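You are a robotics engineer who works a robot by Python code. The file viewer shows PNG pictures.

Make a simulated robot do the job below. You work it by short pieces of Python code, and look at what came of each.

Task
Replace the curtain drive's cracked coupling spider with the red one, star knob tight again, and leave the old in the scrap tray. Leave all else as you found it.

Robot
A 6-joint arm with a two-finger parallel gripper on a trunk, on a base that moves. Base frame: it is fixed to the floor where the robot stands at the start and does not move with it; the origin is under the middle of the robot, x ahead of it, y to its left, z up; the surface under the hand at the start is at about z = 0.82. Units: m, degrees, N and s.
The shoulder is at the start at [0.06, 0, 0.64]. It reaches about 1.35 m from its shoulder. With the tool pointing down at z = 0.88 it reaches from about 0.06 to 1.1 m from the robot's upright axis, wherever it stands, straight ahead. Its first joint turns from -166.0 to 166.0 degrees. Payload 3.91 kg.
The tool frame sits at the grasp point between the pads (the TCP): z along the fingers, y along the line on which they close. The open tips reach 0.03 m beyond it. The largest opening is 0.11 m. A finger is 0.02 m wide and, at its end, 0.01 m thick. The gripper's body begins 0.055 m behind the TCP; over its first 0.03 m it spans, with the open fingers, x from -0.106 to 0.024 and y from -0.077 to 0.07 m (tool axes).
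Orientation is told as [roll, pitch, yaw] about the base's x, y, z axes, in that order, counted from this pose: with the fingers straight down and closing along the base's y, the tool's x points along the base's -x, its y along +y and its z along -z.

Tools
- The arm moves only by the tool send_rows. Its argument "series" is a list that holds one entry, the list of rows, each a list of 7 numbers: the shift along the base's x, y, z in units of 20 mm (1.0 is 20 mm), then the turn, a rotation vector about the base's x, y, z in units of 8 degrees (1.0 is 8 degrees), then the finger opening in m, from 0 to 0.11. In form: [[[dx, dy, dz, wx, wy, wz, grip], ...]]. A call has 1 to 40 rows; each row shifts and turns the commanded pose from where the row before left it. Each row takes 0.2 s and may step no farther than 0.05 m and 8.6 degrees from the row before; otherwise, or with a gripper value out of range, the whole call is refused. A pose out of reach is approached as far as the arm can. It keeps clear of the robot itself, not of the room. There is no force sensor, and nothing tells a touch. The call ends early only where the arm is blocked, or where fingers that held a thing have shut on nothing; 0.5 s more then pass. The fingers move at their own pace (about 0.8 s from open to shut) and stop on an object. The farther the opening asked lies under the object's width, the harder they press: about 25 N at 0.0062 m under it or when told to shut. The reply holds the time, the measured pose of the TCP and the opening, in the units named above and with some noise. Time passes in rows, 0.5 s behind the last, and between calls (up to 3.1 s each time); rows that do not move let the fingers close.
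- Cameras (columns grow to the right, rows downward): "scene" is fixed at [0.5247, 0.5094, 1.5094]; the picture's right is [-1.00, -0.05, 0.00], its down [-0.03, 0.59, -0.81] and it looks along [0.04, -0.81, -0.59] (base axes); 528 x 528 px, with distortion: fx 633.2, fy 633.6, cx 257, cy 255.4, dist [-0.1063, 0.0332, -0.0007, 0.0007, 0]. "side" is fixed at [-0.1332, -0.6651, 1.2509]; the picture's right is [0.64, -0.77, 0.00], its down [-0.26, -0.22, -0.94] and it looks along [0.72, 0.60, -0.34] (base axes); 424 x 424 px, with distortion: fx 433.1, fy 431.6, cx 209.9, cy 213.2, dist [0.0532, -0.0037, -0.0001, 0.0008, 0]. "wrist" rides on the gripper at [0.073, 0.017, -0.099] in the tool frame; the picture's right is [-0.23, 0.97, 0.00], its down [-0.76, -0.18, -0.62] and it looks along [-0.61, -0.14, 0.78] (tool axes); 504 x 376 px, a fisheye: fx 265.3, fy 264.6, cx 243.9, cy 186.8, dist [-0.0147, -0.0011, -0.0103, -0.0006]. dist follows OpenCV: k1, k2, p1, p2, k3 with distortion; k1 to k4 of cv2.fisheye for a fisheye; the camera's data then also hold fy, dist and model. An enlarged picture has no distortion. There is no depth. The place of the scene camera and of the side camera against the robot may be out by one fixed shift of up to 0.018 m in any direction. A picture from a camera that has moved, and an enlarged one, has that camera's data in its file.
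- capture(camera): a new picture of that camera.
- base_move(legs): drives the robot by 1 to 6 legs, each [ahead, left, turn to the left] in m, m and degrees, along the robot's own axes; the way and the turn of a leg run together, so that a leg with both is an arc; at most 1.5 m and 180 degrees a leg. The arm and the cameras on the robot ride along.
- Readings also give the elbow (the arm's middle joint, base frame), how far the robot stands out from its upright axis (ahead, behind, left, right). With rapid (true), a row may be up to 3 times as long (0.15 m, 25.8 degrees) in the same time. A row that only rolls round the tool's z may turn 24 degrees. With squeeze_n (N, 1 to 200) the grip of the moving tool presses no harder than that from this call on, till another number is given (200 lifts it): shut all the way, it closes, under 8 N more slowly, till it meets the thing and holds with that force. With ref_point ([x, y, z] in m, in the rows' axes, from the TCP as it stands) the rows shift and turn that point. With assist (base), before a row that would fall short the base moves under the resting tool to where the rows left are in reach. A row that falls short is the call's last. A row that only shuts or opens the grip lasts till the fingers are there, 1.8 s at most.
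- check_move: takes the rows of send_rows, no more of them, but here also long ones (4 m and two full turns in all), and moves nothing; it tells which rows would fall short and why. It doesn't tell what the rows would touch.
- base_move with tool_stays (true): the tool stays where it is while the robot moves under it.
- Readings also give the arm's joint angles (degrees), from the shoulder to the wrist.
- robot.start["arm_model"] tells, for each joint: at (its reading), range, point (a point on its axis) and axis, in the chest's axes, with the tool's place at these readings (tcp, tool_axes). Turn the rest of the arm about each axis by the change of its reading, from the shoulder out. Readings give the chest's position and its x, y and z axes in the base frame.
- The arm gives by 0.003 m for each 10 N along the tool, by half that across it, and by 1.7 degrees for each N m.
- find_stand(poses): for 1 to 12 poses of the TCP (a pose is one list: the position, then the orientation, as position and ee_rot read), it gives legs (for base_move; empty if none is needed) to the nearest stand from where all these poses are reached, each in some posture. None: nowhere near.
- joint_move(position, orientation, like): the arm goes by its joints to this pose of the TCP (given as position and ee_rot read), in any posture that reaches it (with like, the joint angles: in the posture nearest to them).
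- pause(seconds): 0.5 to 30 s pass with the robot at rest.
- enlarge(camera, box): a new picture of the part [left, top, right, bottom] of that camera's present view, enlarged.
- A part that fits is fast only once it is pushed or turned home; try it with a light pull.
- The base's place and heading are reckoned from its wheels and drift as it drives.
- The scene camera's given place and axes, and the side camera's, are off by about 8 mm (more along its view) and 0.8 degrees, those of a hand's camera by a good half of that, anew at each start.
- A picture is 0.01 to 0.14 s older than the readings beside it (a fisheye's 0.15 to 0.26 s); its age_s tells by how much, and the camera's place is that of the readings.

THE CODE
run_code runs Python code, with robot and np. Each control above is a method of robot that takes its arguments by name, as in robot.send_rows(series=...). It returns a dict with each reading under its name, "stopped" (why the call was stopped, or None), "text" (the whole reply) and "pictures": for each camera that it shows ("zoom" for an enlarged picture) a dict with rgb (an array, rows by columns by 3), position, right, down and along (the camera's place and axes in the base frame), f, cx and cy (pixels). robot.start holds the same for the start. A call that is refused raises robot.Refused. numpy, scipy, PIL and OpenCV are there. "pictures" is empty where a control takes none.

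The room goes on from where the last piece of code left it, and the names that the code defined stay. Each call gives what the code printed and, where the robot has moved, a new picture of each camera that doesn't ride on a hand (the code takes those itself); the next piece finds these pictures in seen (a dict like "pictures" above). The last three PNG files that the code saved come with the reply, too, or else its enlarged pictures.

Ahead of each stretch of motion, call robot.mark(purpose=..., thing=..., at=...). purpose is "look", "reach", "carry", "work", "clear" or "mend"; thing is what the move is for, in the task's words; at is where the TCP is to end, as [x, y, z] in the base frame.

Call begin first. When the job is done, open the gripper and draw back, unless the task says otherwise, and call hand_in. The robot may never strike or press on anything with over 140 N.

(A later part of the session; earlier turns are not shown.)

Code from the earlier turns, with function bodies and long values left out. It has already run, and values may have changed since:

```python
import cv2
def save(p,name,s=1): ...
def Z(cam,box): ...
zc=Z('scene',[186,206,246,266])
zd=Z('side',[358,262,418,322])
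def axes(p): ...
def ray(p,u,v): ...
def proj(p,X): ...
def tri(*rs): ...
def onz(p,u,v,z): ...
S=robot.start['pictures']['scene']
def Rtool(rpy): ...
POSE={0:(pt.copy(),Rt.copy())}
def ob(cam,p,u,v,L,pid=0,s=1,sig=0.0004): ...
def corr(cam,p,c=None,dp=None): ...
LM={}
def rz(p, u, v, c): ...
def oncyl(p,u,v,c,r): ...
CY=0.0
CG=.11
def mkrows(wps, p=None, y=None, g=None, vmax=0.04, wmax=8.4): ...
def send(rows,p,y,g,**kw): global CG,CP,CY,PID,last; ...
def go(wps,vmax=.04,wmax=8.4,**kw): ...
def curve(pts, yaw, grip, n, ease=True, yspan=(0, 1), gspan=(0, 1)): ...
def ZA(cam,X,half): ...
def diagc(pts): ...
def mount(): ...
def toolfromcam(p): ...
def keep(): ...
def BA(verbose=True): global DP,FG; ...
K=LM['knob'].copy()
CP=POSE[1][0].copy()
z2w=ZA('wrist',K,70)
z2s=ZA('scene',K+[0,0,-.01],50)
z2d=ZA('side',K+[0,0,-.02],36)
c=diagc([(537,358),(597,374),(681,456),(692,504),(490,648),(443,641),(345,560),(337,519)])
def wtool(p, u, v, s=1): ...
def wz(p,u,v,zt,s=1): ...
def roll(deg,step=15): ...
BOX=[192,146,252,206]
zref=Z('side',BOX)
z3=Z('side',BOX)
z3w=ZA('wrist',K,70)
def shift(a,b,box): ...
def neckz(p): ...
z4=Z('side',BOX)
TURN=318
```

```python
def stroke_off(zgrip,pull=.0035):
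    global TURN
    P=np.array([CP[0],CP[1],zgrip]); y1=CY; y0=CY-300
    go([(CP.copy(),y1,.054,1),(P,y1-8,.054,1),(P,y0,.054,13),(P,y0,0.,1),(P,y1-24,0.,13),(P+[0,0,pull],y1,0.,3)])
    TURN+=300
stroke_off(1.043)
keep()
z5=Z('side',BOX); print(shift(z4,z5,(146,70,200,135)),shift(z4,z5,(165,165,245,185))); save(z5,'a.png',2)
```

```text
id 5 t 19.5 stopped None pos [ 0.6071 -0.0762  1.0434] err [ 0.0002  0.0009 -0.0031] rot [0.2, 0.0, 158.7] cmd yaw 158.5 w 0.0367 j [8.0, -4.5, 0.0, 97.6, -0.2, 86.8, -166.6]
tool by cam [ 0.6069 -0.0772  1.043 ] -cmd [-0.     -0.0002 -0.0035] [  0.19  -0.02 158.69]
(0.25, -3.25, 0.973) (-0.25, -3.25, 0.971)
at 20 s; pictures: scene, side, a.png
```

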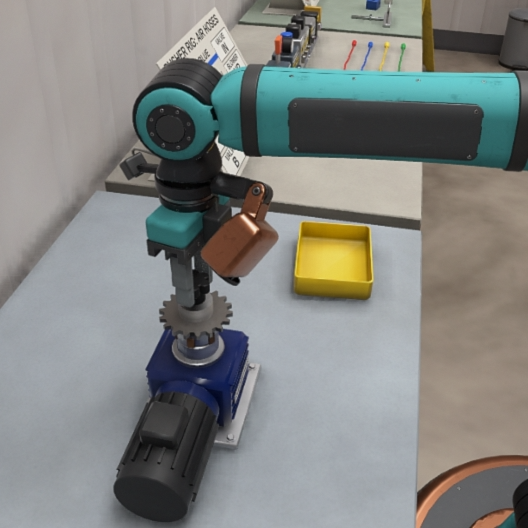

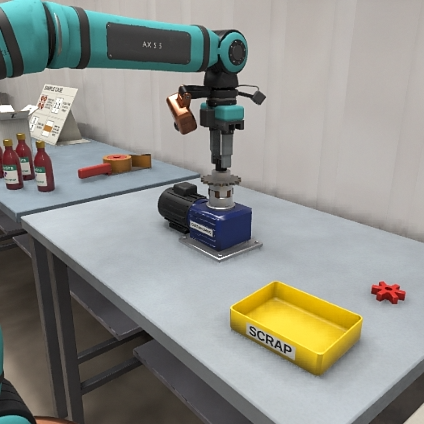

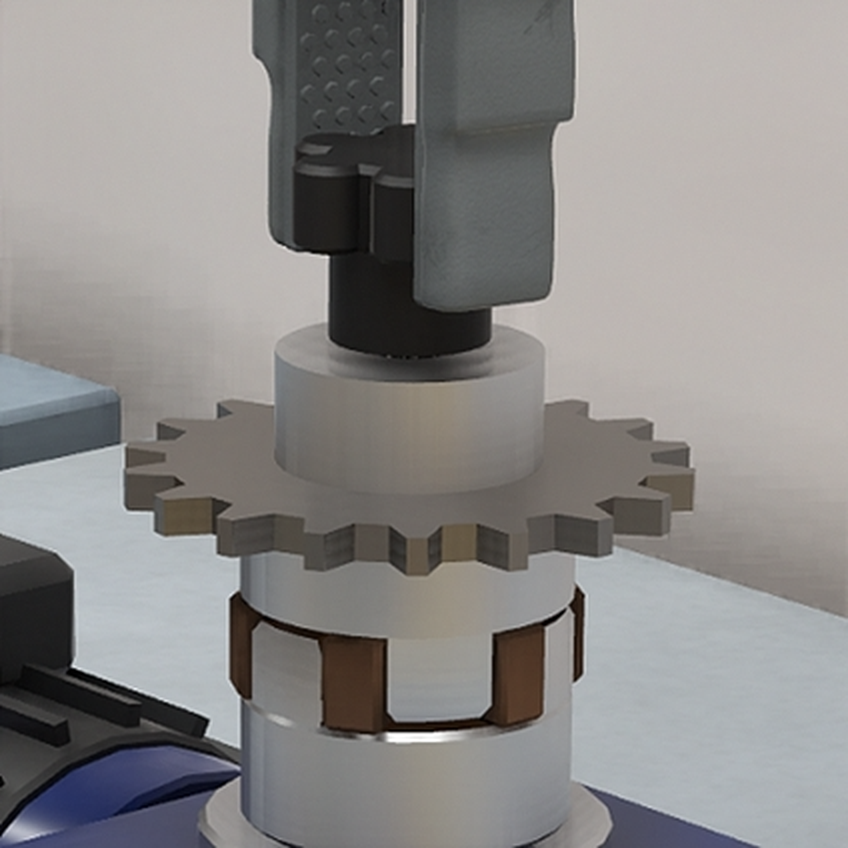

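```python
prev=z5; zg=1.043
for i in range(3):
    zg+=.001
    stroke_off(zg); keep()
    zn=Z('side',BOX); s=shift(prev,zn,(146,62,200,128)); print(TURN,s); prev=zn
    if last['stopped'] or not(-4.5<s[1]<-2) or s[2]<.85: break
save(zn,'a.png',2)
```

```text
id 6 t 27.2 stopped None pos [ 0.6056 -0.0775  1.045 ] err [-0.0013 -0.0004 -0.0025] rot [0.0, 0.2, 158.5] cmd yaw 158.5 w 0.0367 j [8.0, -4.6, 0.0, 97.5, 0.0, 86.7, -166.6]
tool by cam [ 0.6066 -0.0776  1.0432] -cmd [-0.0004 -0.0006 -0.0043] [ -0.09   0.24 158.49]
918 (0.0, -3.25, 0.921)
id 7 t 34.9 stopped None pos [ 0.6073 -0.0771  1.0457] err [ 0.0004 -0.     -0.0028] rot [-0.1, -0.4, 158.9] cmd yaw 158.5 w 0.0367 j [8.1, -4.5, 0.0, 97.3, 0.2, 87.3, -166.9]
tool by cam [ 0.6061 -0.0769  1.0464] -cmd [-0.0008  0.0002 -0.0021] [ -0.15  -0.2  158.62]
1218 (0.5, -3.25, 0.985)
id 8 t 42.6 stopped None pos [ 0.6067 -0.0768  1.0492] err [-0.0002  0.0003 -0.0003] rot [0.1, -0.2, 158.5] cmd yaw 158.5 w 0.0367 j [8.0, -4.4, 0.0, 96.9, 0.1, 87.5, -166.5]
tool by cam [ 0.6071 -0.0778  1.0491] -cmd [ 0.0001 -0.0007 -0.0004] [ -0.06  -0.14 158.56]
1518 (-1.5, -9.25, 0.988)
at 43 s; pictures: scene, side, a.png
```

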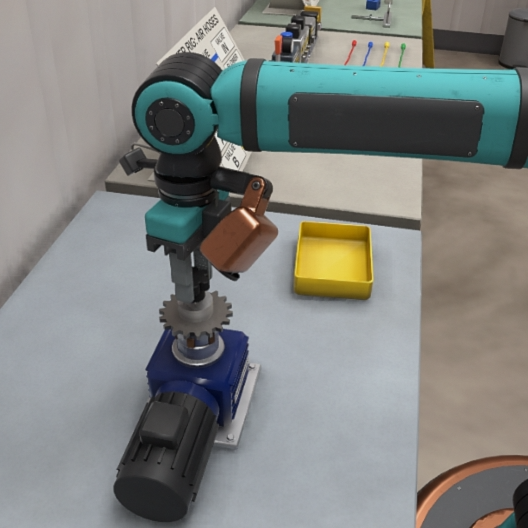

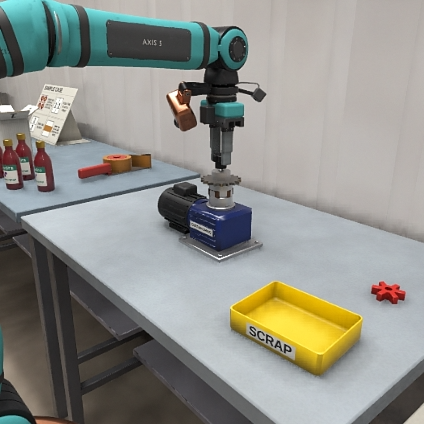

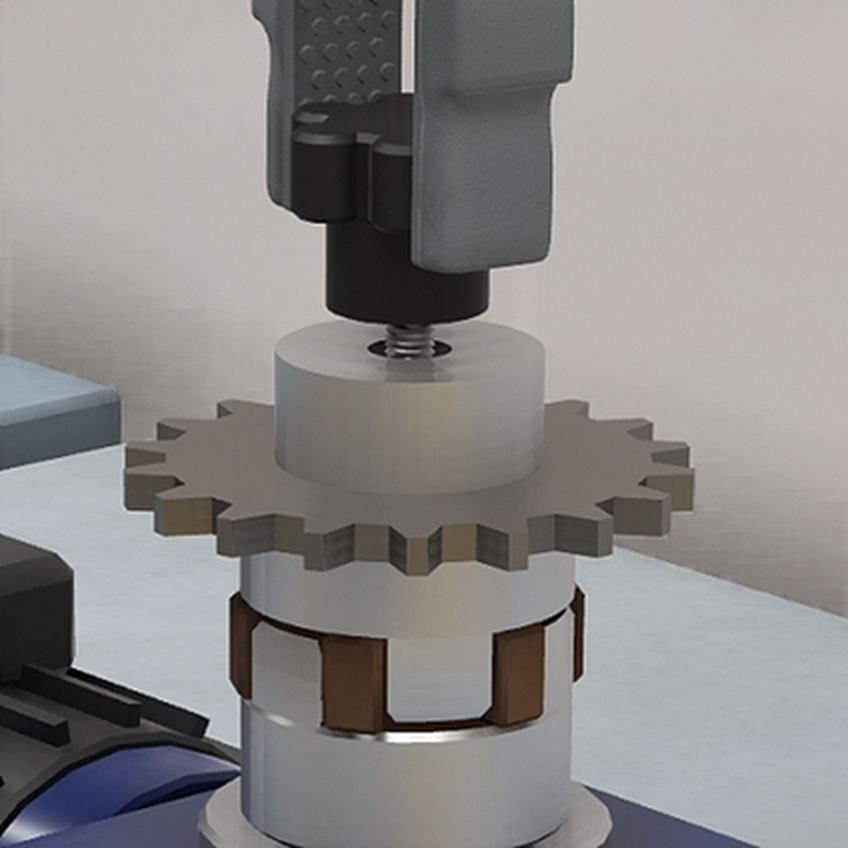

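```python
zfree=zn; PFREE=CP.copy()
zkw=ZA('wrist',K+[0,0,.007],70)
cS=corr('scene',S)
for u,v in [(420,232),(417,500),(95,192),(30,268)]: print(onz(cS,u,v,.821))
KP=np.array([.44,-.01,.8608])
robot.mark(purpose='carry',thing='star knob',at=KP.tolist())
r=go([(CP+[0,0,.008],CY,0.,1),(CP+[0,0,.025],CY,0.,1)])
keep()
z9=Z('side',BOX); save(z9,'a.png',2); z9s=ZA('scene',K+[0,0,-.03],44); save(z9s,'b.png',2)
```

```text
[ 0.2311 -0.5115  0.821 ]
[0.3275 0.0734 0.821 ]
[ 0.8971 -0.6232  0.821 ]
[ 0.9487 -0.3557  0.821 ]
id 9 t 43.3 stopped None pos [ 0.6067 -0.0768  1.0741] err [-0.0002  0.0003 -0.0004] rot [0.1, -0.2, 158.4] cmd yaw 158.5 w 0.0367 j [8.1, -4.3, 0.0, 94.2, 0.1, 90.1, -166.5]
tool by cam [ 0.6069 -0.0782  1.0736] -cmd [-0.     -0.0011 -0.0009] [ -0.07  -0.17 158.34]
at 43 s; pictures: scene, side, a.png, b.png
```

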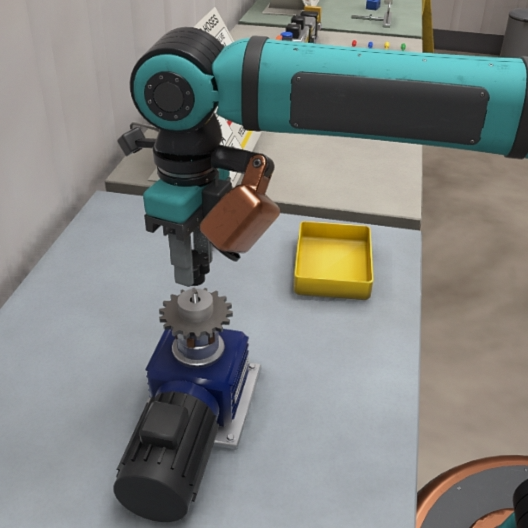

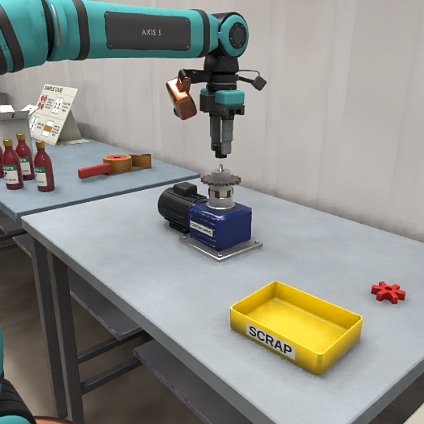

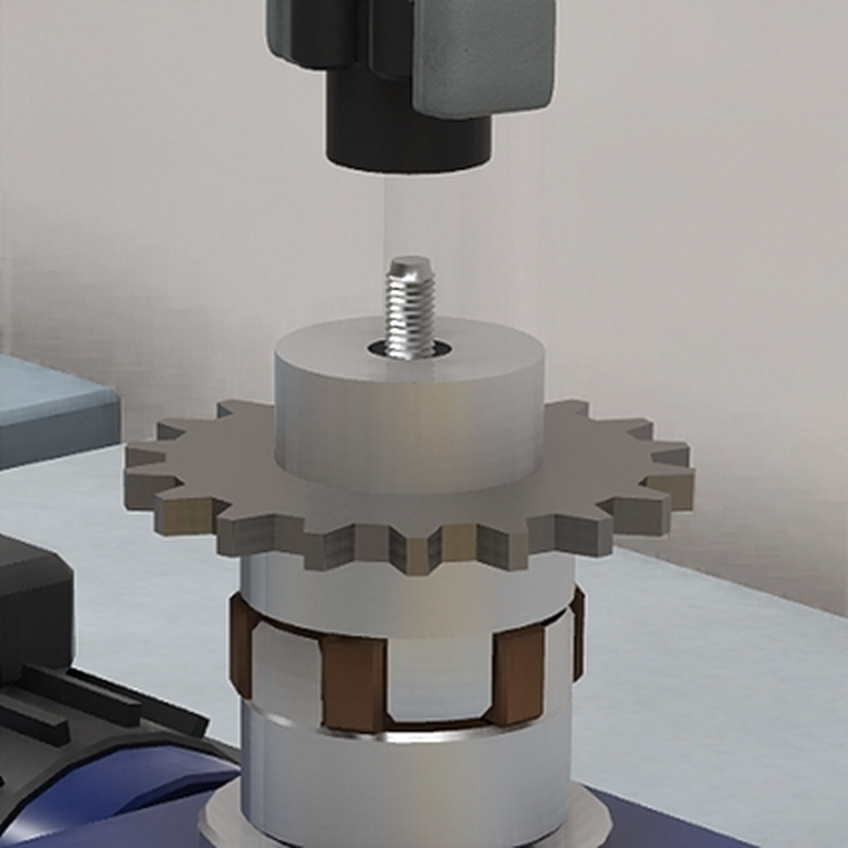

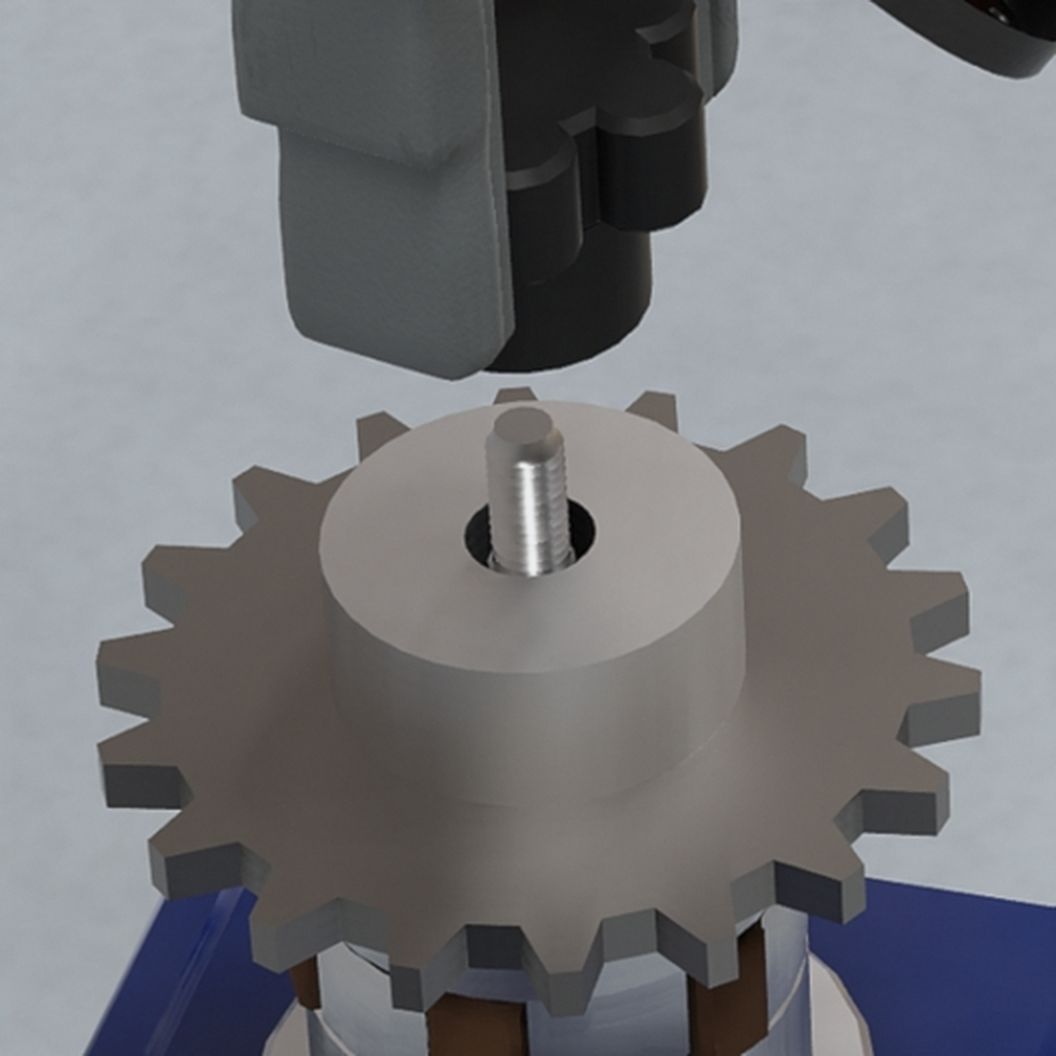

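```python
ob('scene',z9s,523,425,'stud',0,2); ob('side',z9,410,261,'stud',0,2)
ob('scene',z9s,530,535,'boss',0,2); ob('side',z9,410,348,'boss',0,2)
BA(False); print(LM['stud'],LM['boss'],LM['knob'])
czc=corr('scene',zc); czd=corr('side',zd)
print(oncyl(czc,285,373,LM['red'],.029),oncyl(czd,146,275,LM['red'],.029),oncyl(czd,260,296,LM['red'],.029))
print('knob bottom',oncyl(corr('side',z9),204.5,86.7,K,.013))
KP=np.array([.43,.02,.8608])
wp=curve([[.50,-.02,1.09],[.43,.02,1.07],[.43,.02,.97],[.43,.02,.875]],158.5,0.,13)+[(KP,158.5,0.,3)]
print(robot.check_move(series=[mkrows(wp)[0]])['text'])
```

```text
[ 0.6075 -0.0775  1.0156] [ 0.6076 -0.0774  1.0012] [ 0.6069 -0.0771  1.0313]
(103.9, 0.8205) (167.5, 0.8201) (-135.6, 0.8208)
knob bottom (-140.1, 1.0326)
every row is in reach
at 43 s; pictures: scene, side
```

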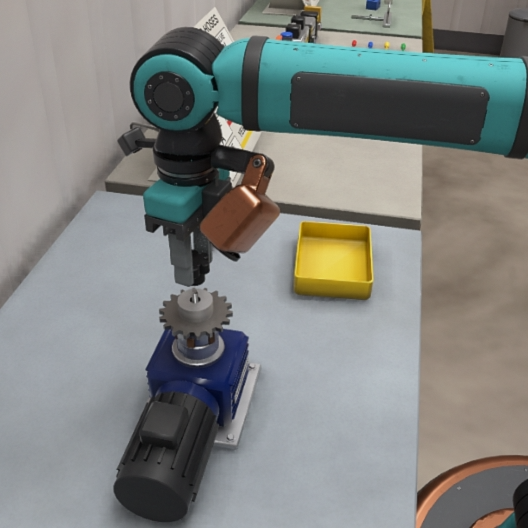

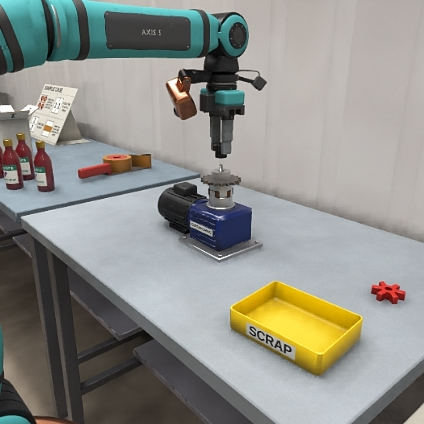

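```python
KP=np.array([.43,.02,.8610])
robot.mark(purpose='carry',thing='star knob',at=KP.tolist())
wp=curve([[.50,-.02,1.09],[.43,.02,1.07],[.43,.02,.97],[.43,.02,.875]],158.5,0.,13)+[(KP,158.5,0.,3)]
r=go(wp); w=keep()
a=ZA('side',KP-[0,0,.025],35); b=ZA('scene',KP-[0,0,.025],44); save(a,'a.png',2); save(b,'b.png',1.5); save(w,'c.png',2)
```

```text
id 10 t 47.0 stopped None pos [0.4279 0.0186 0.8622] err [-0.0021 -0.0014  0.0012] rot [0.1, -0.1, 158.4] cmd yaw 158.5 w 0.0367 j [-3.1, -20.1, 0.0, 130.3, 0.1, 69.9, -155.3]
tool by cam [0.4301 0.021  0.8629] -cmd [0.0001 0.001  0.0019] [ -0.07  -0.12 158.35]
at 47 s; pictures: scene, side, a.png, b.png, c.png
```

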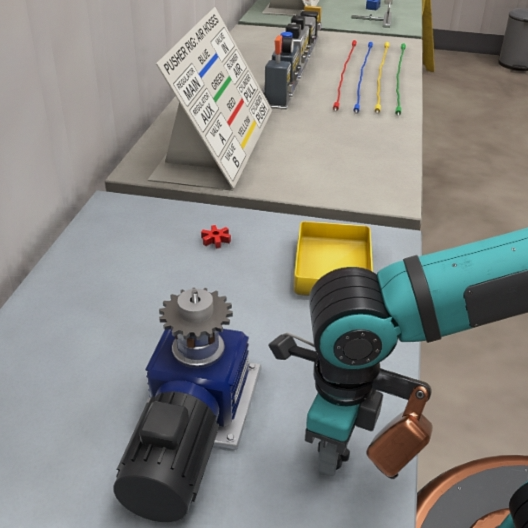

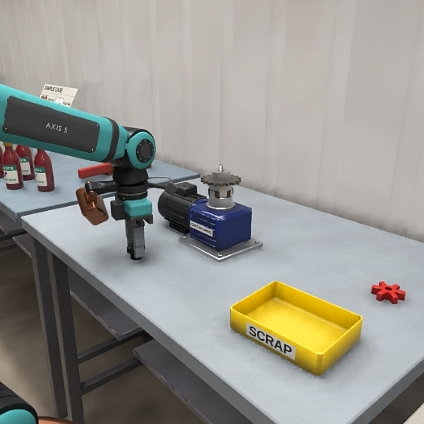

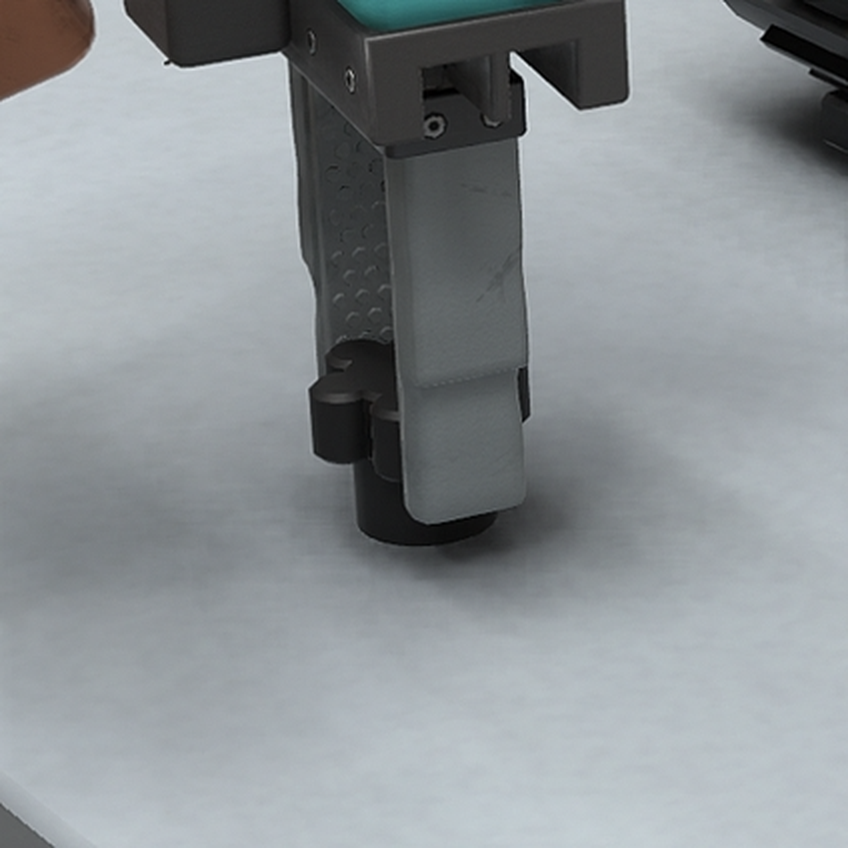

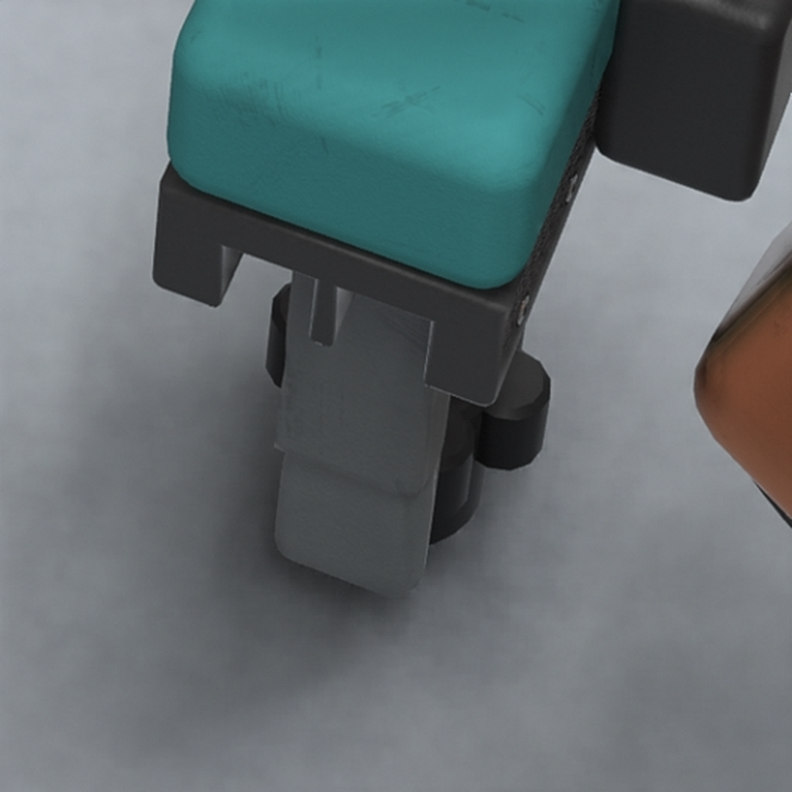

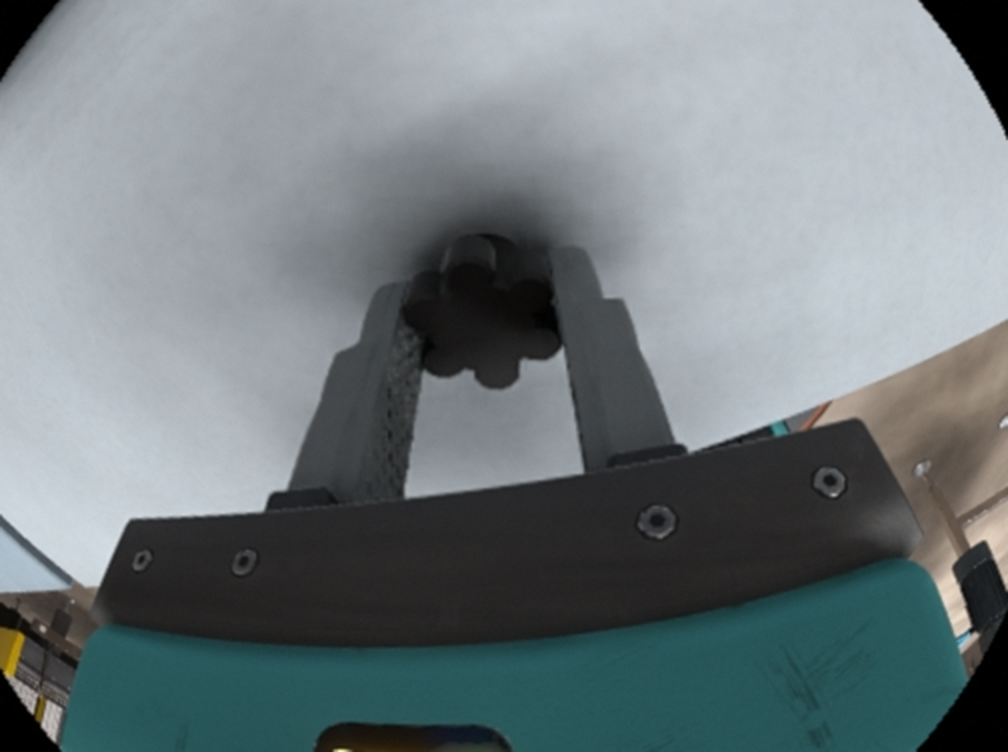

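```python
AX=np.array([.6074,-.0773])
robot.mark(purpose='clear',thing='star knob',at=[.43,.02,.91])
r=go([(CP.copy(),CY,.058,1),(CP+[0,0,.015],CY,.058,1),(CP+[0,0,.045],CY,.058,1)])
robot.mark(purpose='reach',thing='sprocket hub',at=[*map(float,AX),1.018])
wp=curve([[.43,.02,1.06],[.48,-.01,1.13],[*AX,1.13],[*AX,1.05]],110.,.064,12,yspan=(0,.85))+[([*AX,1.018],110.,.064,3)]
for w_ in wp: print(np.array(w_[0]),round(w_[1]))
r=go(wp,); w=keep()
zh_w=ZA('wrist',LM['boss'],90); zh_d=Z('side',BOX); zh_s=ZA('scene',K+[0,0,-.045],44); save(zh_w,'a.png',2); save(zh_d,'b.png',2); save(zh_s,'c.png',2)
```

```text
id 11 t 48.4 stopped None pos [0.4286 0.0198 0.9064] err [-0.0014 -0.0002  0.0004] rot [0.1, -0.2, 158.4] cmd yaw 158.5 w 0.0574 j [-3.0, -21.3, 0.0, 126.3, 0.1, 75.0, -155.4]
[0.4302 0.0199 0.9214] 154
[0.4314 0.0192 0.945 ] 149
[0.4348 0.0172 0.9749] 144
[0.4424 0.0128 1.009 ] 139
[0.4565 0.0048 1.0439] 135
[ 0.4789 -0.0077  1.0746] 130
[ 0.5086 -0.0241  1.0957] 125
[ 0.5414 -0.0419  1.1044] 120
[ 0.572  -0.0584  1.1003] 116
[ 0.5948 -0.0706  1.0852] 111
[ 0.6055 -0.0763  1.0652] 110
[ 0.6074 -0.0773  1.05  ] 110
[ 0.6074 -0.0773  1.018 ] 110
id 12 t 51.9 stopped None pos [ 0.6078 -0.0775  1.0175] err [ 0.0004 -0.0002 -0.0005] rot [0.0, -0.1, 110.4] cmd yaw 110.0 w 0.0636 j [8.1, -4.4, 0.0, 100.3, 0.1, 84.0, -118.4]
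tool by cam [ 0.6075 -0.0781  1.0171] -cmd [ 0.0001 -0.0008 -0.0009] [ -0.04  -0.08 110.27]
at 52 s; pictures: scene, side, a.png, b.png, c.png
```

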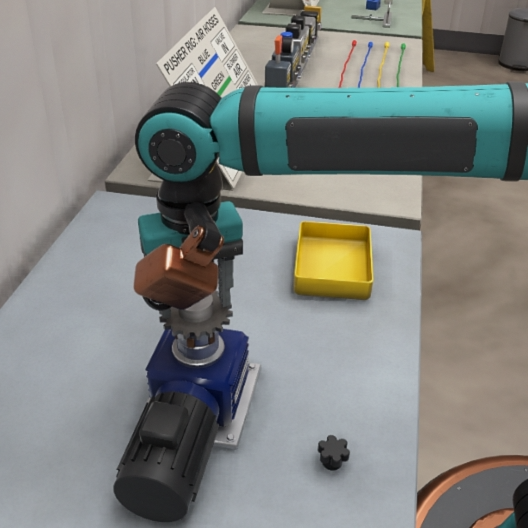

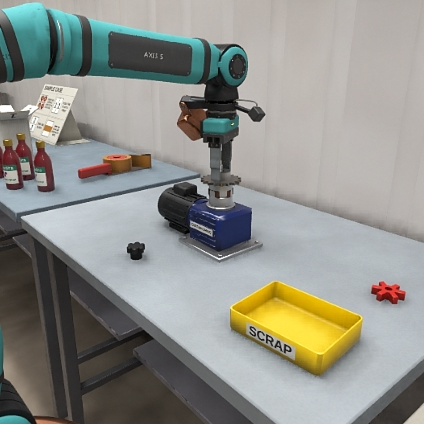

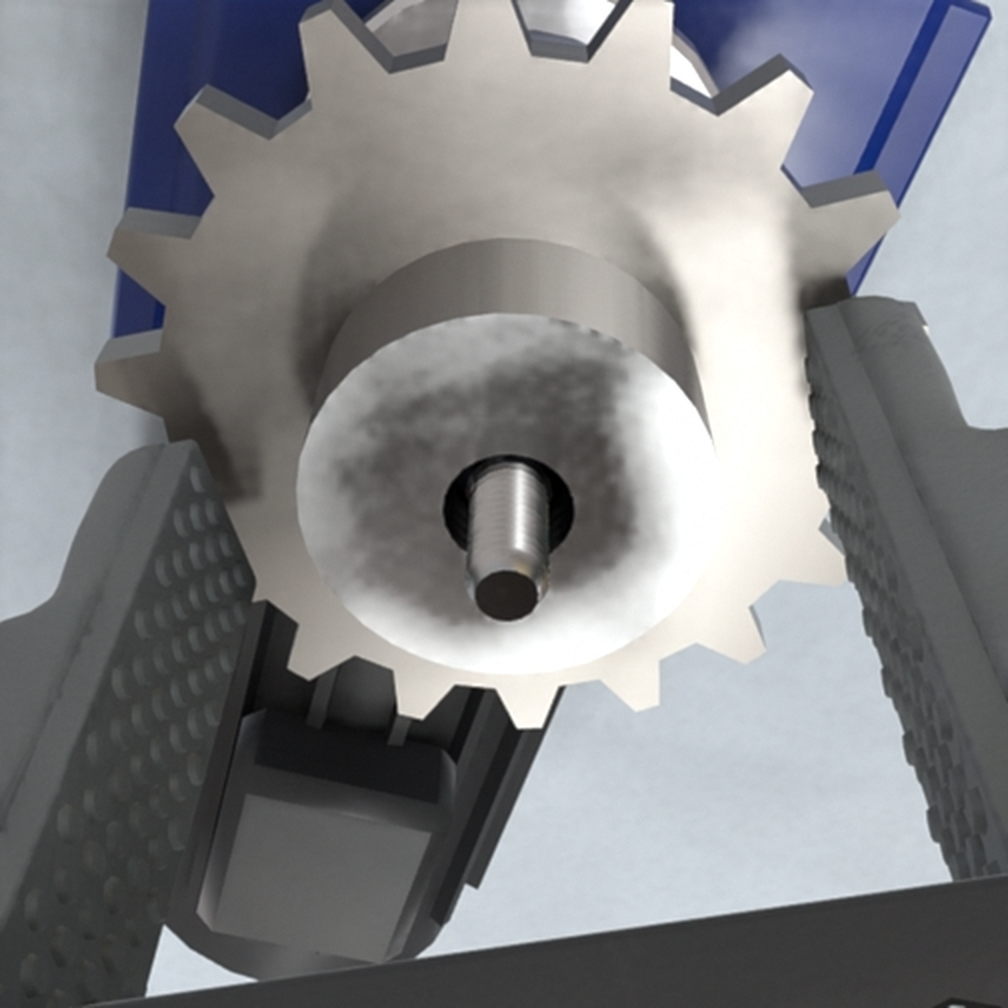

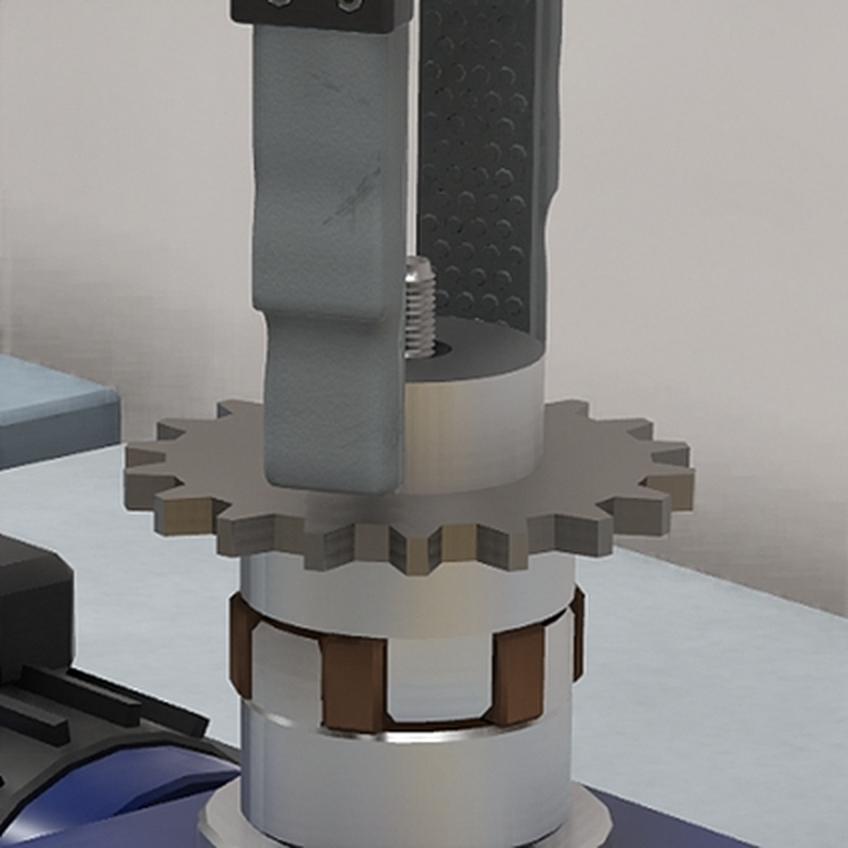

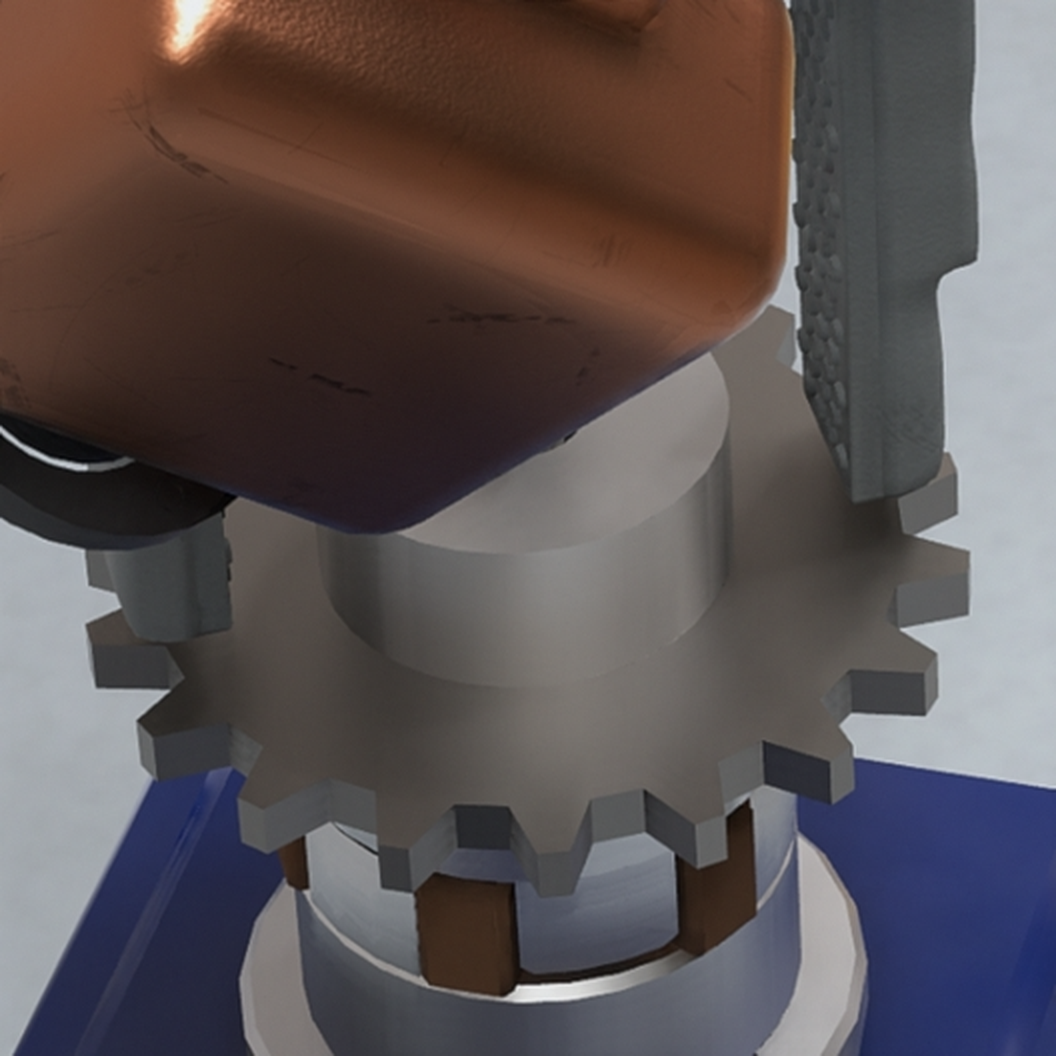

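```python
g=.0318
ob('wrist',zh_w,506,595,'stud',12,2,.0002); ob('wrist',zh_w,509,510,'boss',12,2,.0003)
ob('wrist',zh_w,194,439,('tool',[.01,-g,.03]),12,2,.0003); ob('wrist',zh_w,805,310,('tool',[.01,g,.03]),12,2,.0003)
ob('scene',zh_s,854,504,('tool',[-.01,g,.03]),12,2,.0003); ob('scene',zh_s,232,631,('tool',[-.01,-g,.03]),12,2,.0003)
ob('wrist',z2w,514.5,510.3,'knob',2,2,.0003)
BA()
print('boss in tool',wz(zh_w,509,510,1.0173-LM['boss'][2],2),'stud',wz(zh_w,506,595,1.0173-LM['stud'][2],2))
HG=CP.copy()
r=go([(CP.copy(),CY,0.,1)]); keep()
WB=[150,45,340,235]
zh_w2=Z('wrist',WB); zh_d2=Z('side',BOX)
HP=np.array([.43,-.15,1.018-(.9475-.8203)])
robot.mark(purpose='carry',thing='sprocket hub',at=HP.tolist())
r=go([(CP+[0,0,.006],CY,0.,1),(CP+[0,0,.022],CY,0.,2),(CP+[0,0,.085],CY,0.,4)]); keep()
zh_w3=Z('wrist',WB); BOX2=[177,125,267,215]; zh_d3=Z('side',BOX2)
save(zh_w2,'a.png',1.5); save(zh_w3,'b.png',1.5); save(zh_d3,'c.png',2)
```

```text
scene [ 0.0144  0.0035 -0.005 ] [-0.2224  0.5245 -0.3183]
side [-0.0038  0.0053 -0.0091] [-0.114   0.3414  0.0142]
wrist [ 0.0016 -0.0006  0.0037] [-0.1886 -0.3191 -0.305 ]
finger [-0.0003  0.0001 -0.     -0.0003  0.001  -0.0001]
{0: array([ 0.0001, -0.    , -0.    ]), 1: array([ 0.0001, -0.0002, -0.0005]), 2: array([-0.0001, -0.    ,  0.0001]), 12: array([-0.0001,  0.0003,  0.0005])}
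bA [ 0.5384 -0.1319  0.832 ] [0.0008 0.0007 0.0012]
bB [ 0.5606 -0.0029  0.8315] [0.0009 0.0007 0.0012]
bC [ 0.6534 -0.1525  0.8311] [0.0007 0.0006 0.0013]
boss [ 0.6074 -0.0783  1.    ] [0.0004 0.0004 0.0008]
knob [ 0.6068 -0.0777  1.0304] [0.0003 0.0003 0.0008]
red [ 0.6235 -0.4666  0.8338] [0.0011 0.0016 0.0013]
stud [ 0.6074 -0.0784  1.0145] [0.0004 0.0004 0.0008]
t1 [ 0.4629 -0.4763  0.8574] [0.0014 0.0017 0.0014]
t2 [ 0.339  -0.4678  0.858 ] [0.0018 0.0018 0.0016]
t3 [ 0.3504 -0.3046  0.8583] [0.0016 0.0015 0.0014]
t4 [ 0.4737 -0.3136  0.8574] [0.0012 0.0013 0.0013]
rms 0.389112641133745
boss in tool [0.0009 0.0004 0.0173] stud [0.0008 0.0002 0.0028]
id 13 t 53.1 stopped None pos [ 0.6077 -0.0771  1.0176] err [ 0.0003  0.0002 -0.0004] rot [0.0, -0.2, 110.4] cmd yaw 110.0 w 0.0409 j [8.1, -4.4, 0.0, 100.2, 0.1, 84.1, -118.4]
tool by cam [ 0.6075 -0.0777  1.0171] -cmd [ 0.0001 -0.0004 -0.0009] [  0.01  -0.1  110.26]
id 14 t 55.3 stopped None pos [ 0.6074 -0.0769  1.1024] err [ 0.      0.0004 -0.0006] rot [0.0, -0.2, 110.4] cmd yaw 110.0 w 0.0409 j [8.2, -3.9, 0.0, 90.8, 0.2, 93.0, -118.4]
tool by cam [ 0.6083 -0.079   1.1041] -cmd [ 0.0009 -0.0017  0.0011] [ -0.01  -0.2  110.23]
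at 55 s; pictures: scene, side, a.png, b.png, c.png
```

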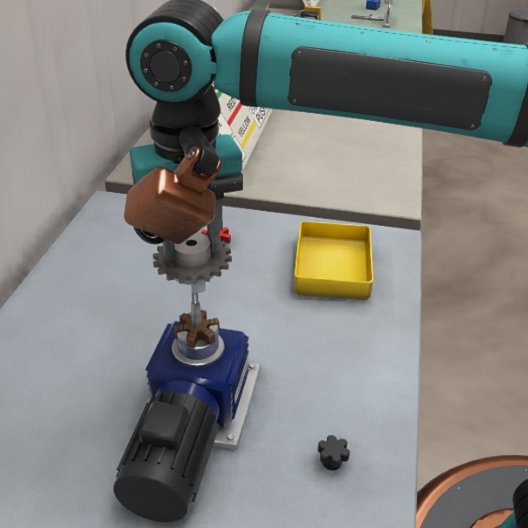

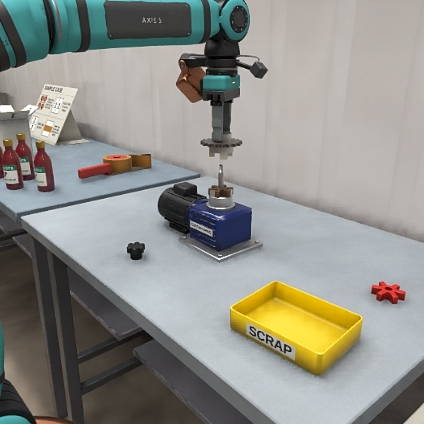

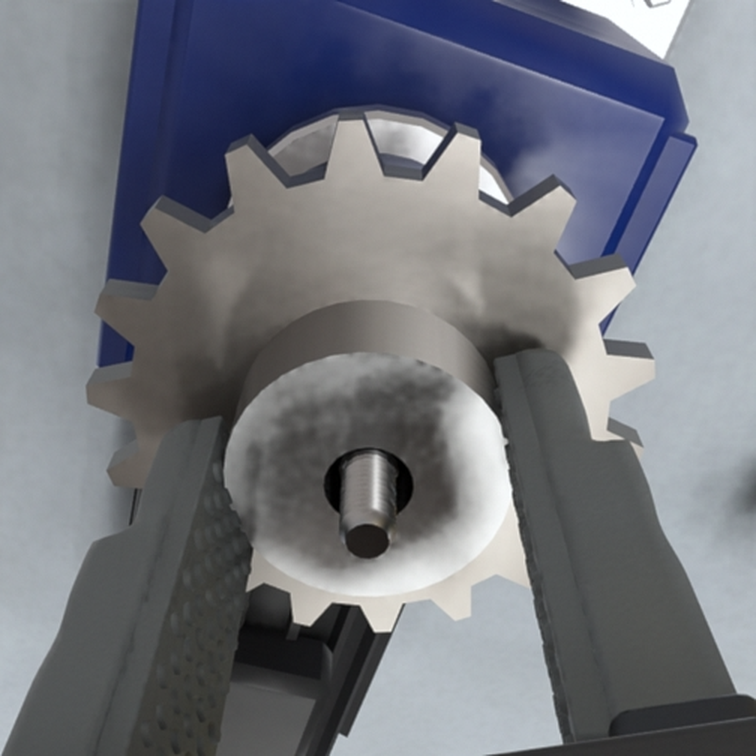

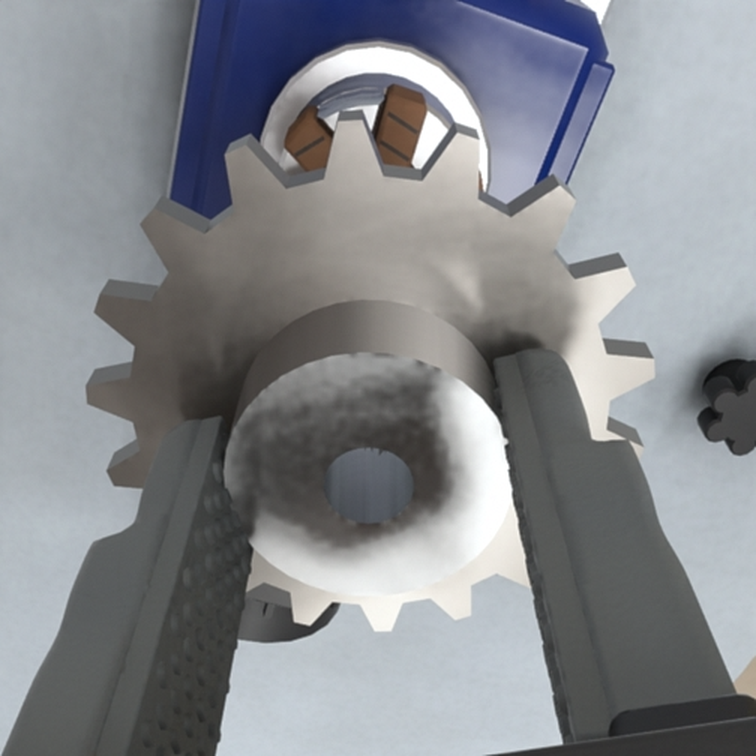

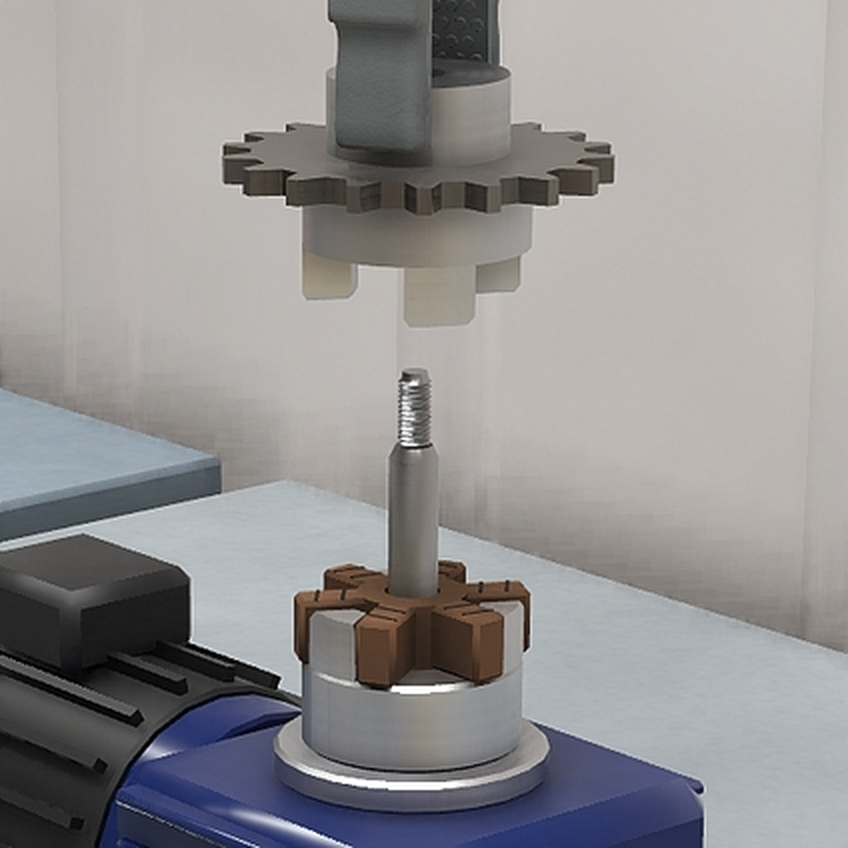

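```python
jb=oncyl(corr('side',zref),220,361,np.r_[LM['boss']],.027); h=LM['boss'][2]-jb[1]; print(jb,h)
HP=np.array([.43,-.15,1.018-(.1808-h)-.001]); print(HP)
assert .886<HP[2]<.894
robot.mark(purpose='carry',thing='sprocket hub',at=HP.tolist())
wp=curve([[.50,-.12,1.125],[.43,-.15,1.10],[.43,-.15,1.0],HP+[0,0,.014]],110.,0.,13)+[(HP,110.,0.,3)]
r=go(wp); keep()
zh_w4=Z('wrist',WB); save(zh_w4,'a.png',1.5)
zo_s=ZA('scene',np.r_[AX,.965],44); zo_d=Z('side',[192,156,252,216]); save(zo_s,'b.png',2); save(ZA('side',HP-[0,0,.04],35),'c.png',2)
```

```text
(-130.2, 0.9457) 0.054311772534605396
[ 0.43   -0.15    0.8905]
id 15 t 58.9 stopped None pos [ 0.4286 -0.1504  0.8915] err [-0.0014 -0.0004  0.001 ] rot [0.0, -0.2, 110.4] cmd yaw 110.0 w 0.0409 j [22.3, -17.9, 0.0, 125.5, 0.2, 72.5, -132.6]
tool by cam [ 0.4288 -0.1504  0.8903] -cmd [-0.0012 -0.0004 -0.0002] [  0.03  -0.15 110.19]
at 59 s; pictures: scene, side, a.png, b.png, c.png
```

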